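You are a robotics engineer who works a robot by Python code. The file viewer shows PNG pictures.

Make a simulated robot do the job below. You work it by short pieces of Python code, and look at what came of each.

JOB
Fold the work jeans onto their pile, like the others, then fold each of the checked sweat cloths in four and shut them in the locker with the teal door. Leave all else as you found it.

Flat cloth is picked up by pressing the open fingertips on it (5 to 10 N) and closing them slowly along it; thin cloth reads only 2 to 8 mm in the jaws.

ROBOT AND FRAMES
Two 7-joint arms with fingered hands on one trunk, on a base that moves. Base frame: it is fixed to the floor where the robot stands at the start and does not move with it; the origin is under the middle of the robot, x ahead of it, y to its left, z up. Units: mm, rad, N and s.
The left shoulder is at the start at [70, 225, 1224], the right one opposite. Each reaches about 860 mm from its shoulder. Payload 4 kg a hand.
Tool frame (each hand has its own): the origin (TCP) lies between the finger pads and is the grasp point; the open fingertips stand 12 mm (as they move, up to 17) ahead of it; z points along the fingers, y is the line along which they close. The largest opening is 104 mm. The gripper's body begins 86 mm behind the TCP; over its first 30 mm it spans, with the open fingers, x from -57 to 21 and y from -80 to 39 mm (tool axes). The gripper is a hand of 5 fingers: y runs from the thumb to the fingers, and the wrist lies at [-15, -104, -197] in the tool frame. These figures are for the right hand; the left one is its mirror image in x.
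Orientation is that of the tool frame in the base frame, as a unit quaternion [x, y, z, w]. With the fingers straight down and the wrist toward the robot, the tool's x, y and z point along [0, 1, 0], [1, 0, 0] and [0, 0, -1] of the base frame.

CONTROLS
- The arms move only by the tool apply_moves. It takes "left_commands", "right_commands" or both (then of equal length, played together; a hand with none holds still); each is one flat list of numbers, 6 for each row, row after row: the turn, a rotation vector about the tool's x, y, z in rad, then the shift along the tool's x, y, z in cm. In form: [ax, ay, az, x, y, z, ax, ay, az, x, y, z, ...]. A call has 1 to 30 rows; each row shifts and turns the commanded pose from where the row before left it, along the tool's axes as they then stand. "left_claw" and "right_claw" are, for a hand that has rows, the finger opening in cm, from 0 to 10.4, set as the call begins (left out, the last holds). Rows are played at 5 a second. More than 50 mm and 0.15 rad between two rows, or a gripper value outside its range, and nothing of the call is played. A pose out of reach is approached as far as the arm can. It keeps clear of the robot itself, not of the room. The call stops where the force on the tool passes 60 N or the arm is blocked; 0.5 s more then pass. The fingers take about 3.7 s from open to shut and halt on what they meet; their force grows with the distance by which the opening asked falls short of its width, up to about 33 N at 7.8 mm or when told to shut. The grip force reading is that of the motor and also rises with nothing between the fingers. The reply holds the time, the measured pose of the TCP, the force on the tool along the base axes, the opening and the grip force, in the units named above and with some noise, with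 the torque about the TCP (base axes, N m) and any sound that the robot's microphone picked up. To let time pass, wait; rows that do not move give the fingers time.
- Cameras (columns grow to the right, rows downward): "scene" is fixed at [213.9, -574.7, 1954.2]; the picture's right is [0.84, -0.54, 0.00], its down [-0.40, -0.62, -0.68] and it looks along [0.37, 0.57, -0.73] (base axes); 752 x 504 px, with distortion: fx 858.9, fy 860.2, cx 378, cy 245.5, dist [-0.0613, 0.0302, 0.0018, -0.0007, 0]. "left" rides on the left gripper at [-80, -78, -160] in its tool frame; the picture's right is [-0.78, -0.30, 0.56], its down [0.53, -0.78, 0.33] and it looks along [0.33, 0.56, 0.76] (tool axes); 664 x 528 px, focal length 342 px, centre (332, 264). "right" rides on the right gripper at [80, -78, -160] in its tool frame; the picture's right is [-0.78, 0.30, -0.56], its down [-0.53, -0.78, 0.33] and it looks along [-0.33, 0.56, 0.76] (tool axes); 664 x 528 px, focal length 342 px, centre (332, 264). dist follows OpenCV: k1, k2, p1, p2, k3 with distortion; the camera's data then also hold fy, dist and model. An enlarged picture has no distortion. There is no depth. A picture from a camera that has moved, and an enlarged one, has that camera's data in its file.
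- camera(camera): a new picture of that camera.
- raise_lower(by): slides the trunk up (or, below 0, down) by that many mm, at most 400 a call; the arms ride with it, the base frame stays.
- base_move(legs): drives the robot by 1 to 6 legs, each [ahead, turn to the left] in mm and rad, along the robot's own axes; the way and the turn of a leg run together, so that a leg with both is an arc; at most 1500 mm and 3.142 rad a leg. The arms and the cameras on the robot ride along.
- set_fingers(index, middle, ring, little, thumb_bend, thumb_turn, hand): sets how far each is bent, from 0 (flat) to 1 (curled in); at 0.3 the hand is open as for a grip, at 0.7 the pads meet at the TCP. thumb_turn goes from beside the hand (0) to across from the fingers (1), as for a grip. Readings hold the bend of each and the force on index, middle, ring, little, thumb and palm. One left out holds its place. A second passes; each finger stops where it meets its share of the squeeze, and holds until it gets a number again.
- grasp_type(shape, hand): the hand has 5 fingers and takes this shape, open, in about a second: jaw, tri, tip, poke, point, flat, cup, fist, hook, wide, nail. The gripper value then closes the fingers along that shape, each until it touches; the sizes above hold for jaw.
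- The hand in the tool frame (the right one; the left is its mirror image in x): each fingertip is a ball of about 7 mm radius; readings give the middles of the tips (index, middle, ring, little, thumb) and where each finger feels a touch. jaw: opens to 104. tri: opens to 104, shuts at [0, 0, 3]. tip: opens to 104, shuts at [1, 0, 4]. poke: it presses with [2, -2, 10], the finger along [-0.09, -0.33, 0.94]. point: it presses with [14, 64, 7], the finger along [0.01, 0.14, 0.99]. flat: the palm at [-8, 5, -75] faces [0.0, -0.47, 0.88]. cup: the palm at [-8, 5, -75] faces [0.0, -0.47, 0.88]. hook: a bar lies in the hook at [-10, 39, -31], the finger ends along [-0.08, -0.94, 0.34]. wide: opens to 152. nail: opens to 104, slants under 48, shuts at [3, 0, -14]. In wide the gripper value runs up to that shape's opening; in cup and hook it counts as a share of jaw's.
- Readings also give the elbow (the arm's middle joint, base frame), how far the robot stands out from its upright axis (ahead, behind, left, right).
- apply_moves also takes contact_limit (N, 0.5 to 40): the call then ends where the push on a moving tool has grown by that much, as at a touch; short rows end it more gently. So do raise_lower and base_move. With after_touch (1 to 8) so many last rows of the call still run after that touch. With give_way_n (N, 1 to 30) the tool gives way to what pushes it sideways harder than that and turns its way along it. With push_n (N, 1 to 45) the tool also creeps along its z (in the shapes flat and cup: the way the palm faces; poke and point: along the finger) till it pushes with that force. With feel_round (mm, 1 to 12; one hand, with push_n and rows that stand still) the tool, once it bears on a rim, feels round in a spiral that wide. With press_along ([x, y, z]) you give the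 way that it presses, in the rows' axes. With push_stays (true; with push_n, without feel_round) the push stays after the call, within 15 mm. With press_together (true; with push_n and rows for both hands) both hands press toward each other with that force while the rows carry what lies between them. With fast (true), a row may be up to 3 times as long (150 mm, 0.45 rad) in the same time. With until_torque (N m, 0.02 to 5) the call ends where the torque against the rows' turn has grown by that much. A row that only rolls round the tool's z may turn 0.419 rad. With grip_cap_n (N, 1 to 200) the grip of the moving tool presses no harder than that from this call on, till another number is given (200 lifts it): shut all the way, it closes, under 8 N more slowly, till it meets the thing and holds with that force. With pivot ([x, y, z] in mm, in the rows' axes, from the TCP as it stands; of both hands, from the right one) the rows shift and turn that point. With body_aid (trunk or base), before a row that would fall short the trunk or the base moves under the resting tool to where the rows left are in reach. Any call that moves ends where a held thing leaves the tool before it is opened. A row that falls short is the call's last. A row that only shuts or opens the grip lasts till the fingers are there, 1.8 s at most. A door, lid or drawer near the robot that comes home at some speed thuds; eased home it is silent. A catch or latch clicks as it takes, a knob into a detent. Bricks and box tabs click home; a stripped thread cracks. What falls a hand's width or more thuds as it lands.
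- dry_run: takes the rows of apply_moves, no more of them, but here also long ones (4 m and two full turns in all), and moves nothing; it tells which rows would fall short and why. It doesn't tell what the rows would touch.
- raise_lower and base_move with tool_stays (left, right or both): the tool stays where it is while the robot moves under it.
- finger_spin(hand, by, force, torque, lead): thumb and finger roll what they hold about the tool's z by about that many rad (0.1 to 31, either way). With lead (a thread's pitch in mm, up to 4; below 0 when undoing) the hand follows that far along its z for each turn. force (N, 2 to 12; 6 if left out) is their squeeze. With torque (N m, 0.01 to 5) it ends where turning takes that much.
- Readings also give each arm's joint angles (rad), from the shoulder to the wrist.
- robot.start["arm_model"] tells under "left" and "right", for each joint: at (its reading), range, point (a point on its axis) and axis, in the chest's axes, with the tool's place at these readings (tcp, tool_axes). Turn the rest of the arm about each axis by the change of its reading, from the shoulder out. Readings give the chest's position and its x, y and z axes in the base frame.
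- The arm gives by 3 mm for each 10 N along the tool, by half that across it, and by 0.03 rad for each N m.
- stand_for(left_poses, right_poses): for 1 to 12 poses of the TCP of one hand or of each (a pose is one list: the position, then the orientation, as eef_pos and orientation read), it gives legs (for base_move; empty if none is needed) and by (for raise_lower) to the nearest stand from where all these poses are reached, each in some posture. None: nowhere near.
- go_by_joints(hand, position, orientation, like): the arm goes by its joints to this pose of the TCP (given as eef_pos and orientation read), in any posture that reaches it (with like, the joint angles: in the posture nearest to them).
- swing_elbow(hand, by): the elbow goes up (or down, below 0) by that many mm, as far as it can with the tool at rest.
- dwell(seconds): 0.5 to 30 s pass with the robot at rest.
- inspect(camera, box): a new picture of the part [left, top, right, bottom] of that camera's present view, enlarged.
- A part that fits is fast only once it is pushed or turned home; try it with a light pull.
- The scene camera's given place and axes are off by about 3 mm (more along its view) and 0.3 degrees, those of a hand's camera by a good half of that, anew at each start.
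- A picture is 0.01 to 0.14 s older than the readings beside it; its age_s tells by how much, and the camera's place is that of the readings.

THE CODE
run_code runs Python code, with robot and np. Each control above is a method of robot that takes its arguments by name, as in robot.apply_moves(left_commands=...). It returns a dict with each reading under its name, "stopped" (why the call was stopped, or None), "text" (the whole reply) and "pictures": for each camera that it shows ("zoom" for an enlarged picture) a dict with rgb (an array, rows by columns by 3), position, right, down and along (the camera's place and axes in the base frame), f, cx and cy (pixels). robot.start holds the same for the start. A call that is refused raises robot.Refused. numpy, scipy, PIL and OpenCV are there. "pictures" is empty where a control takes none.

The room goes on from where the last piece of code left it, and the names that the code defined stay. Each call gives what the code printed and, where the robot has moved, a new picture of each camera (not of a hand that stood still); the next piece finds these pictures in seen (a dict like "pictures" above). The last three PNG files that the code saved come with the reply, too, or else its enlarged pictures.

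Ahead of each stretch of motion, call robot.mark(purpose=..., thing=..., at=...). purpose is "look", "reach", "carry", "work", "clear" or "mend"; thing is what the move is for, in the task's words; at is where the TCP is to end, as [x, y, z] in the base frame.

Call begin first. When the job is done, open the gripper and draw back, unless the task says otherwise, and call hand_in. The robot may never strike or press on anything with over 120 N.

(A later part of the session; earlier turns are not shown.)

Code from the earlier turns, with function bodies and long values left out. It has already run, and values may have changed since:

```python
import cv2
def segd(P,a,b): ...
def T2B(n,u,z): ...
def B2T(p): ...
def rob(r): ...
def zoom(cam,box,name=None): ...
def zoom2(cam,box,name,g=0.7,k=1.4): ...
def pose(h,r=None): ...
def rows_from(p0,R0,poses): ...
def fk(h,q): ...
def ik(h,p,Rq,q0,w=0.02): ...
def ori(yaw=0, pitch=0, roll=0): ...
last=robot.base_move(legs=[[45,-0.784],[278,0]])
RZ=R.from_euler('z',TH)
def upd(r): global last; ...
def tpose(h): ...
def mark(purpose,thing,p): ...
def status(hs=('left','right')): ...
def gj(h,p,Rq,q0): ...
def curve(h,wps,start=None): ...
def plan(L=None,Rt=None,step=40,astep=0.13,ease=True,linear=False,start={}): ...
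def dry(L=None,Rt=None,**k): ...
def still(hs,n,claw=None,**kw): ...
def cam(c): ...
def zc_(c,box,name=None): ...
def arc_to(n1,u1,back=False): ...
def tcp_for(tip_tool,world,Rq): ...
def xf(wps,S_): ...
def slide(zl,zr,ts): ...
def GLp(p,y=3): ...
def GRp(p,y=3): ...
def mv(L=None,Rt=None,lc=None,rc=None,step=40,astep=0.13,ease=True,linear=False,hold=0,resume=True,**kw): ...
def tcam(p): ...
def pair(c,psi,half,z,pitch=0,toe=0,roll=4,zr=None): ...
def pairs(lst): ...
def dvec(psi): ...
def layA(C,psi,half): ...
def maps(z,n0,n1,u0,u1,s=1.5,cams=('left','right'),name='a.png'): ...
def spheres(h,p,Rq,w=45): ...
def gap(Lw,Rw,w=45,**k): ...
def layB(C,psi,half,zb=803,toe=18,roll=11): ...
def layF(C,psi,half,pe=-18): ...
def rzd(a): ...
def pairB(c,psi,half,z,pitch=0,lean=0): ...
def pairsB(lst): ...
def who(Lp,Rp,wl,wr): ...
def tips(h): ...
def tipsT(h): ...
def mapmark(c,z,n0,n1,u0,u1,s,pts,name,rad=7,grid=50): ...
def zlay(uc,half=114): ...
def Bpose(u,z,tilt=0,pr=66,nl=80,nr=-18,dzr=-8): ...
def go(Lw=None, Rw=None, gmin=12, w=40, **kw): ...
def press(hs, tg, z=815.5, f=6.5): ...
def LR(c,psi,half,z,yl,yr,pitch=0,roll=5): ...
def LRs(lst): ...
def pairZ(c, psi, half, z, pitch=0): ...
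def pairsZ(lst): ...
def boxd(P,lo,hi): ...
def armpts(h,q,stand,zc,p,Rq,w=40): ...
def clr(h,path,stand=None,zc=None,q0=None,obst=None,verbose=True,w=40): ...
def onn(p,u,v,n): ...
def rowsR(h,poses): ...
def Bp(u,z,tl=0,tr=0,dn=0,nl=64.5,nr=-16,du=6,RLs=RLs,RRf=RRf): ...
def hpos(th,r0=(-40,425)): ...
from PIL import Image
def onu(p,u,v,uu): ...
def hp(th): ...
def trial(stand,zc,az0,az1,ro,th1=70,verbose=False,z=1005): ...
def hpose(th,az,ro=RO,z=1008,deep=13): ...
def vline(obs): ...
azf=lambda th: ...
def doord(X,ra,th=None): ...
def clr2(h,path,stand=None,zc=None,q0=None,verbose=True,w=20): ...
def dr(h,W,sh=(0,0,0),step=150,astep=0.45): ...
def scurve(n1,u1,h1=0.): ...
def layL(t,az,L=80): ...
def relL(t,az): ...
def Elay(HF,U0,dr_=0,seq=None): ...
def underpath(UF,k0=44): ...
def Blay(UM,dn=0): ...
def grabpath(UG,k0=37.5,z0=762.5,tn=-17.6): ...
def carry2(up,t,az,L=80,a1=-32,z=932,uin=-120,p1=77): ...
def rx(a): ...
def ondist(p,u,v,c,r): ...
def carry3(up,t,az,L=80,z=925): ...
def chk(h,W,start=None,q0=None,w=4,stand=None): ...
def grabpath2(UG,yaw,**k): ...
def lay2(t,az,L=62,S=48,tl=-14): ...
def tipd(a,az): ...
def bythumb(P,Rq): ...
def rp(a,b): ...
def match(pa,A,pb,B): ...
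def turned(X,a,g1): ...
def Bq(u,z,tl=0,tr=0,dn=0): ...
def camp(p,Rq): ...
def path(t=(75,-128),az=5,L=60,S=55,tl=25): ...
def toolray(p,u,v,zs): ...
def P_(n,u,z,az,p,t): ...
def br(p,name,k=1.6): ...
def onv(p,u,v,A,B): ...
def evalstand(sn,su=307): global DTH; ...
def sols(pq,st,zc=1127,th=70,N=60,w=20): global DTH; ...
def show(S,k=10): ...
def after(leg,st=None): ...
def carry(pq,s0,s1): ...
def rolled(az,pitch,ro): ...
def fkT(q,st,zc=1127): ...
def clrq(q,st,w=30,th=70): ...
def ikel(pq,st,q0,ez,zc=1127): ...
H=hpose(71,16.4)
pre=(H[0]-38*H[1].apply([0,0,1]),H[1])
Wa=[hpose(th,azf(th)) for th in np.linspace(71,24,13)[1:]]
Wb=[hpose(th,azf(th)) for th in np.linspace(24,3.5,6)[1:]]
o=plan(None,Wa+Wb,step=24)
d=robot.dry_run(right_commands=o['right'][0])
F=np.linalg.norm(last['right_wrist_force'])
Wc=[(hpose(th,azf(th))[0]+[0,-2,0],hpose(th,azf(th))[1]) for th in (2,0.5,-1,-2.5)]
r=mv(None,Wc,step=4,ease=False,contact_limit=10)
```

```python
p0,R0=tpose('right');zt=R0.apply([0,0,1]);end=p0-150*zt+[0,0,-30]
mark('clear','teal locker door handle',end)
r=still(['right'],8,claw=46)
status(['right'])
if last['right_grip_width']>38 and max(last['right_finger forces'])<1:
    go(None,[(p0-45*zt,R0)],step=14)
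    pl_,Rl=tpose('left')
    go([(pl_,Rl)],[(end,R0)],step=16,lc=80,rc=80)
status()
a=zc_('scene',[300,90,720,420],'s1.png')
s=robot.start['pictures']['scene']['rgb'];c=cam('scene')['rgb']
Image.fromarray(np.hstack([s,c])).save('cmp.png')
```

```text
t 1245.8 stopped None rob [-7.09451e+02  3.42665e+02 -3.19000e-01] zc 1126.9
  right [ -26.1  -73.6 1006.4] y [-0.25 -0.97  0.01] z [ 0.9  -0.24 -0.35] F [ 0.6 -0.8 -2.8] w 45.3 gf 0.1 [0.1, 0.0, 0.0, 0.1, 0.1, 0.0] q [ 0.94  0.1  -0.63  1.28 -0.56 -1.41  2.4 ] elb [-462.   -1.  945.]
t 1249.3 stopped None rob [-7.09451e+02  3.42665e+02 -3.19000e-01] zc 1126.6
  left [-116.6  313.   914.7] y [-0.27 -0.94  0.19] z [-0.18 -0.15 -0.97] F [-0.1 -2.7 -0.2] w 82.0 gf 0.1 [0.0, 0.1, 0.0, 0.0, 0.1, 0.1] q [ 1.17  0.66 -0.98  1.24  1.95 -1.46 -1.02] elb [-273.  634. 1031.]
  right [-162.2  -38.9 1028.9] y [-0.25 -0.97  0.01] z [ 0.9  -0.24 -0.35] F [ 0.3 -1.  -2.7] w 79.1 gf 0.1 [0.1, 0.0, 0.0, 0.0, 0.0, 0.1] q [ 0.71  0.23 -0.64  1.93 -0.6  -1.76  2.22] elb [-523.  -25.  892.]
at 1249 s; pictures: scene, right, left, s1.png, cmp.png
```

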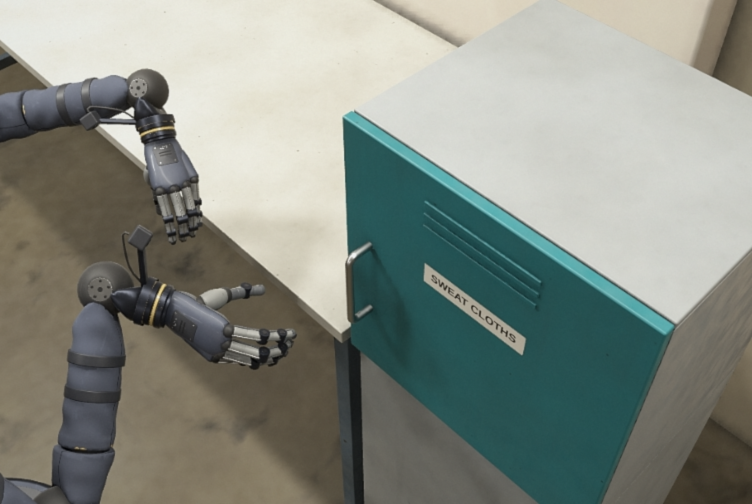

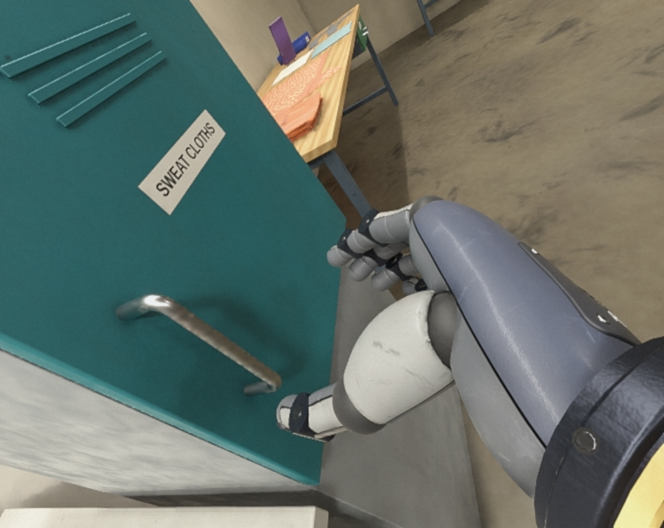

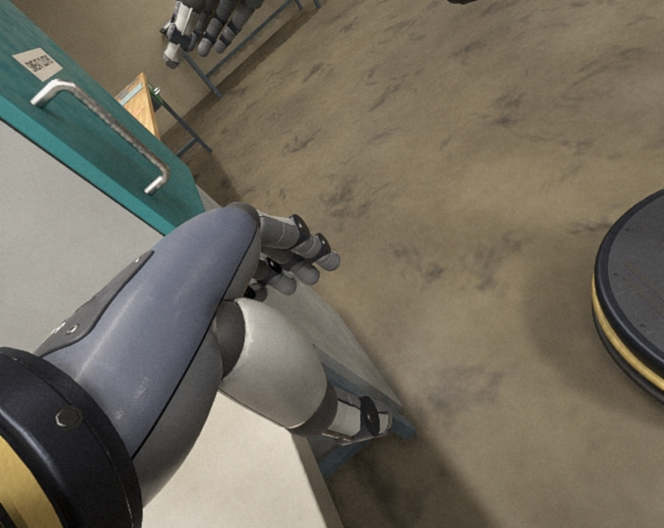

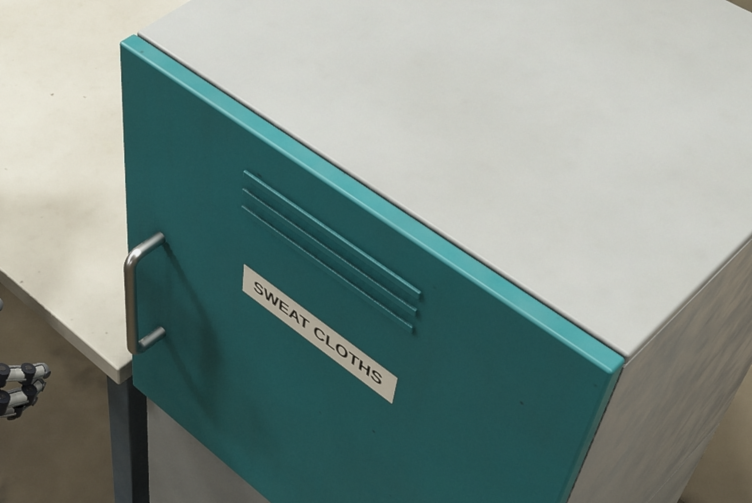

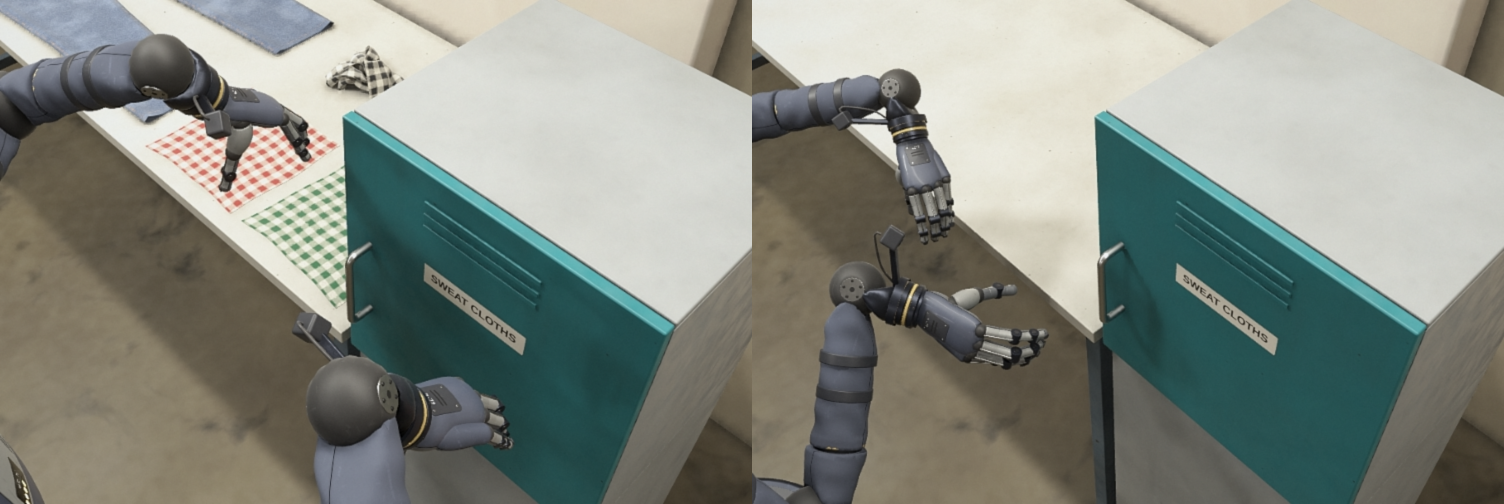

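```python
g=lambda a:cv2.cvtColor(np.ascontiguousarray(a),cv2.COLOR_RGB2GRAY).astype(np.float32)
for nm,(x0,y0,x1,y1) in dict(label=(415,195,555,360),handle=(350,235,385,325)).items():
    print(nm,cv2.phaseCorrelate(g(s[y0:y1,x0:x1]),g(c[y0:y1,x0:x1])))
zc_('right',[245,0,415,170],'r1.png')
print(last['text'][-60:])
```

```text
label ((-0.0012890635146760587, -0.018128450505003002), 0.9674327241049873)
handle ((0.015395740918435763, -0.05176653615857418), 0.9782034932831187)
0.0003, -0.0001, 1.0]]
stops so far: 1, the hardest at 112 N
at 1249 s; pictures: r1.png
```

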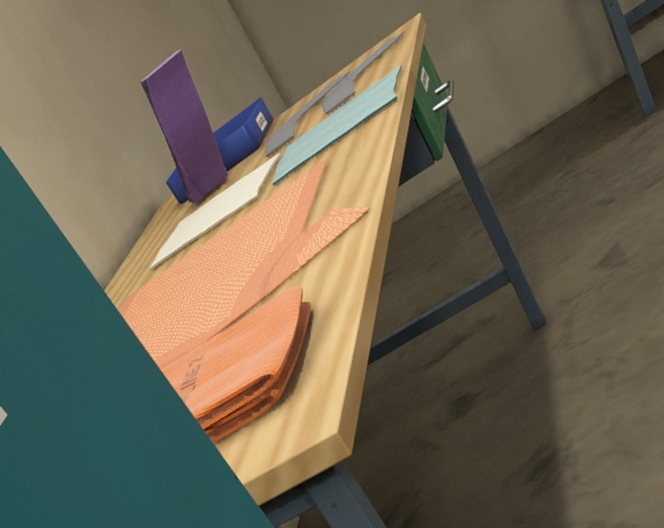

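Request:
hand_in()

```text
Handed in.
```

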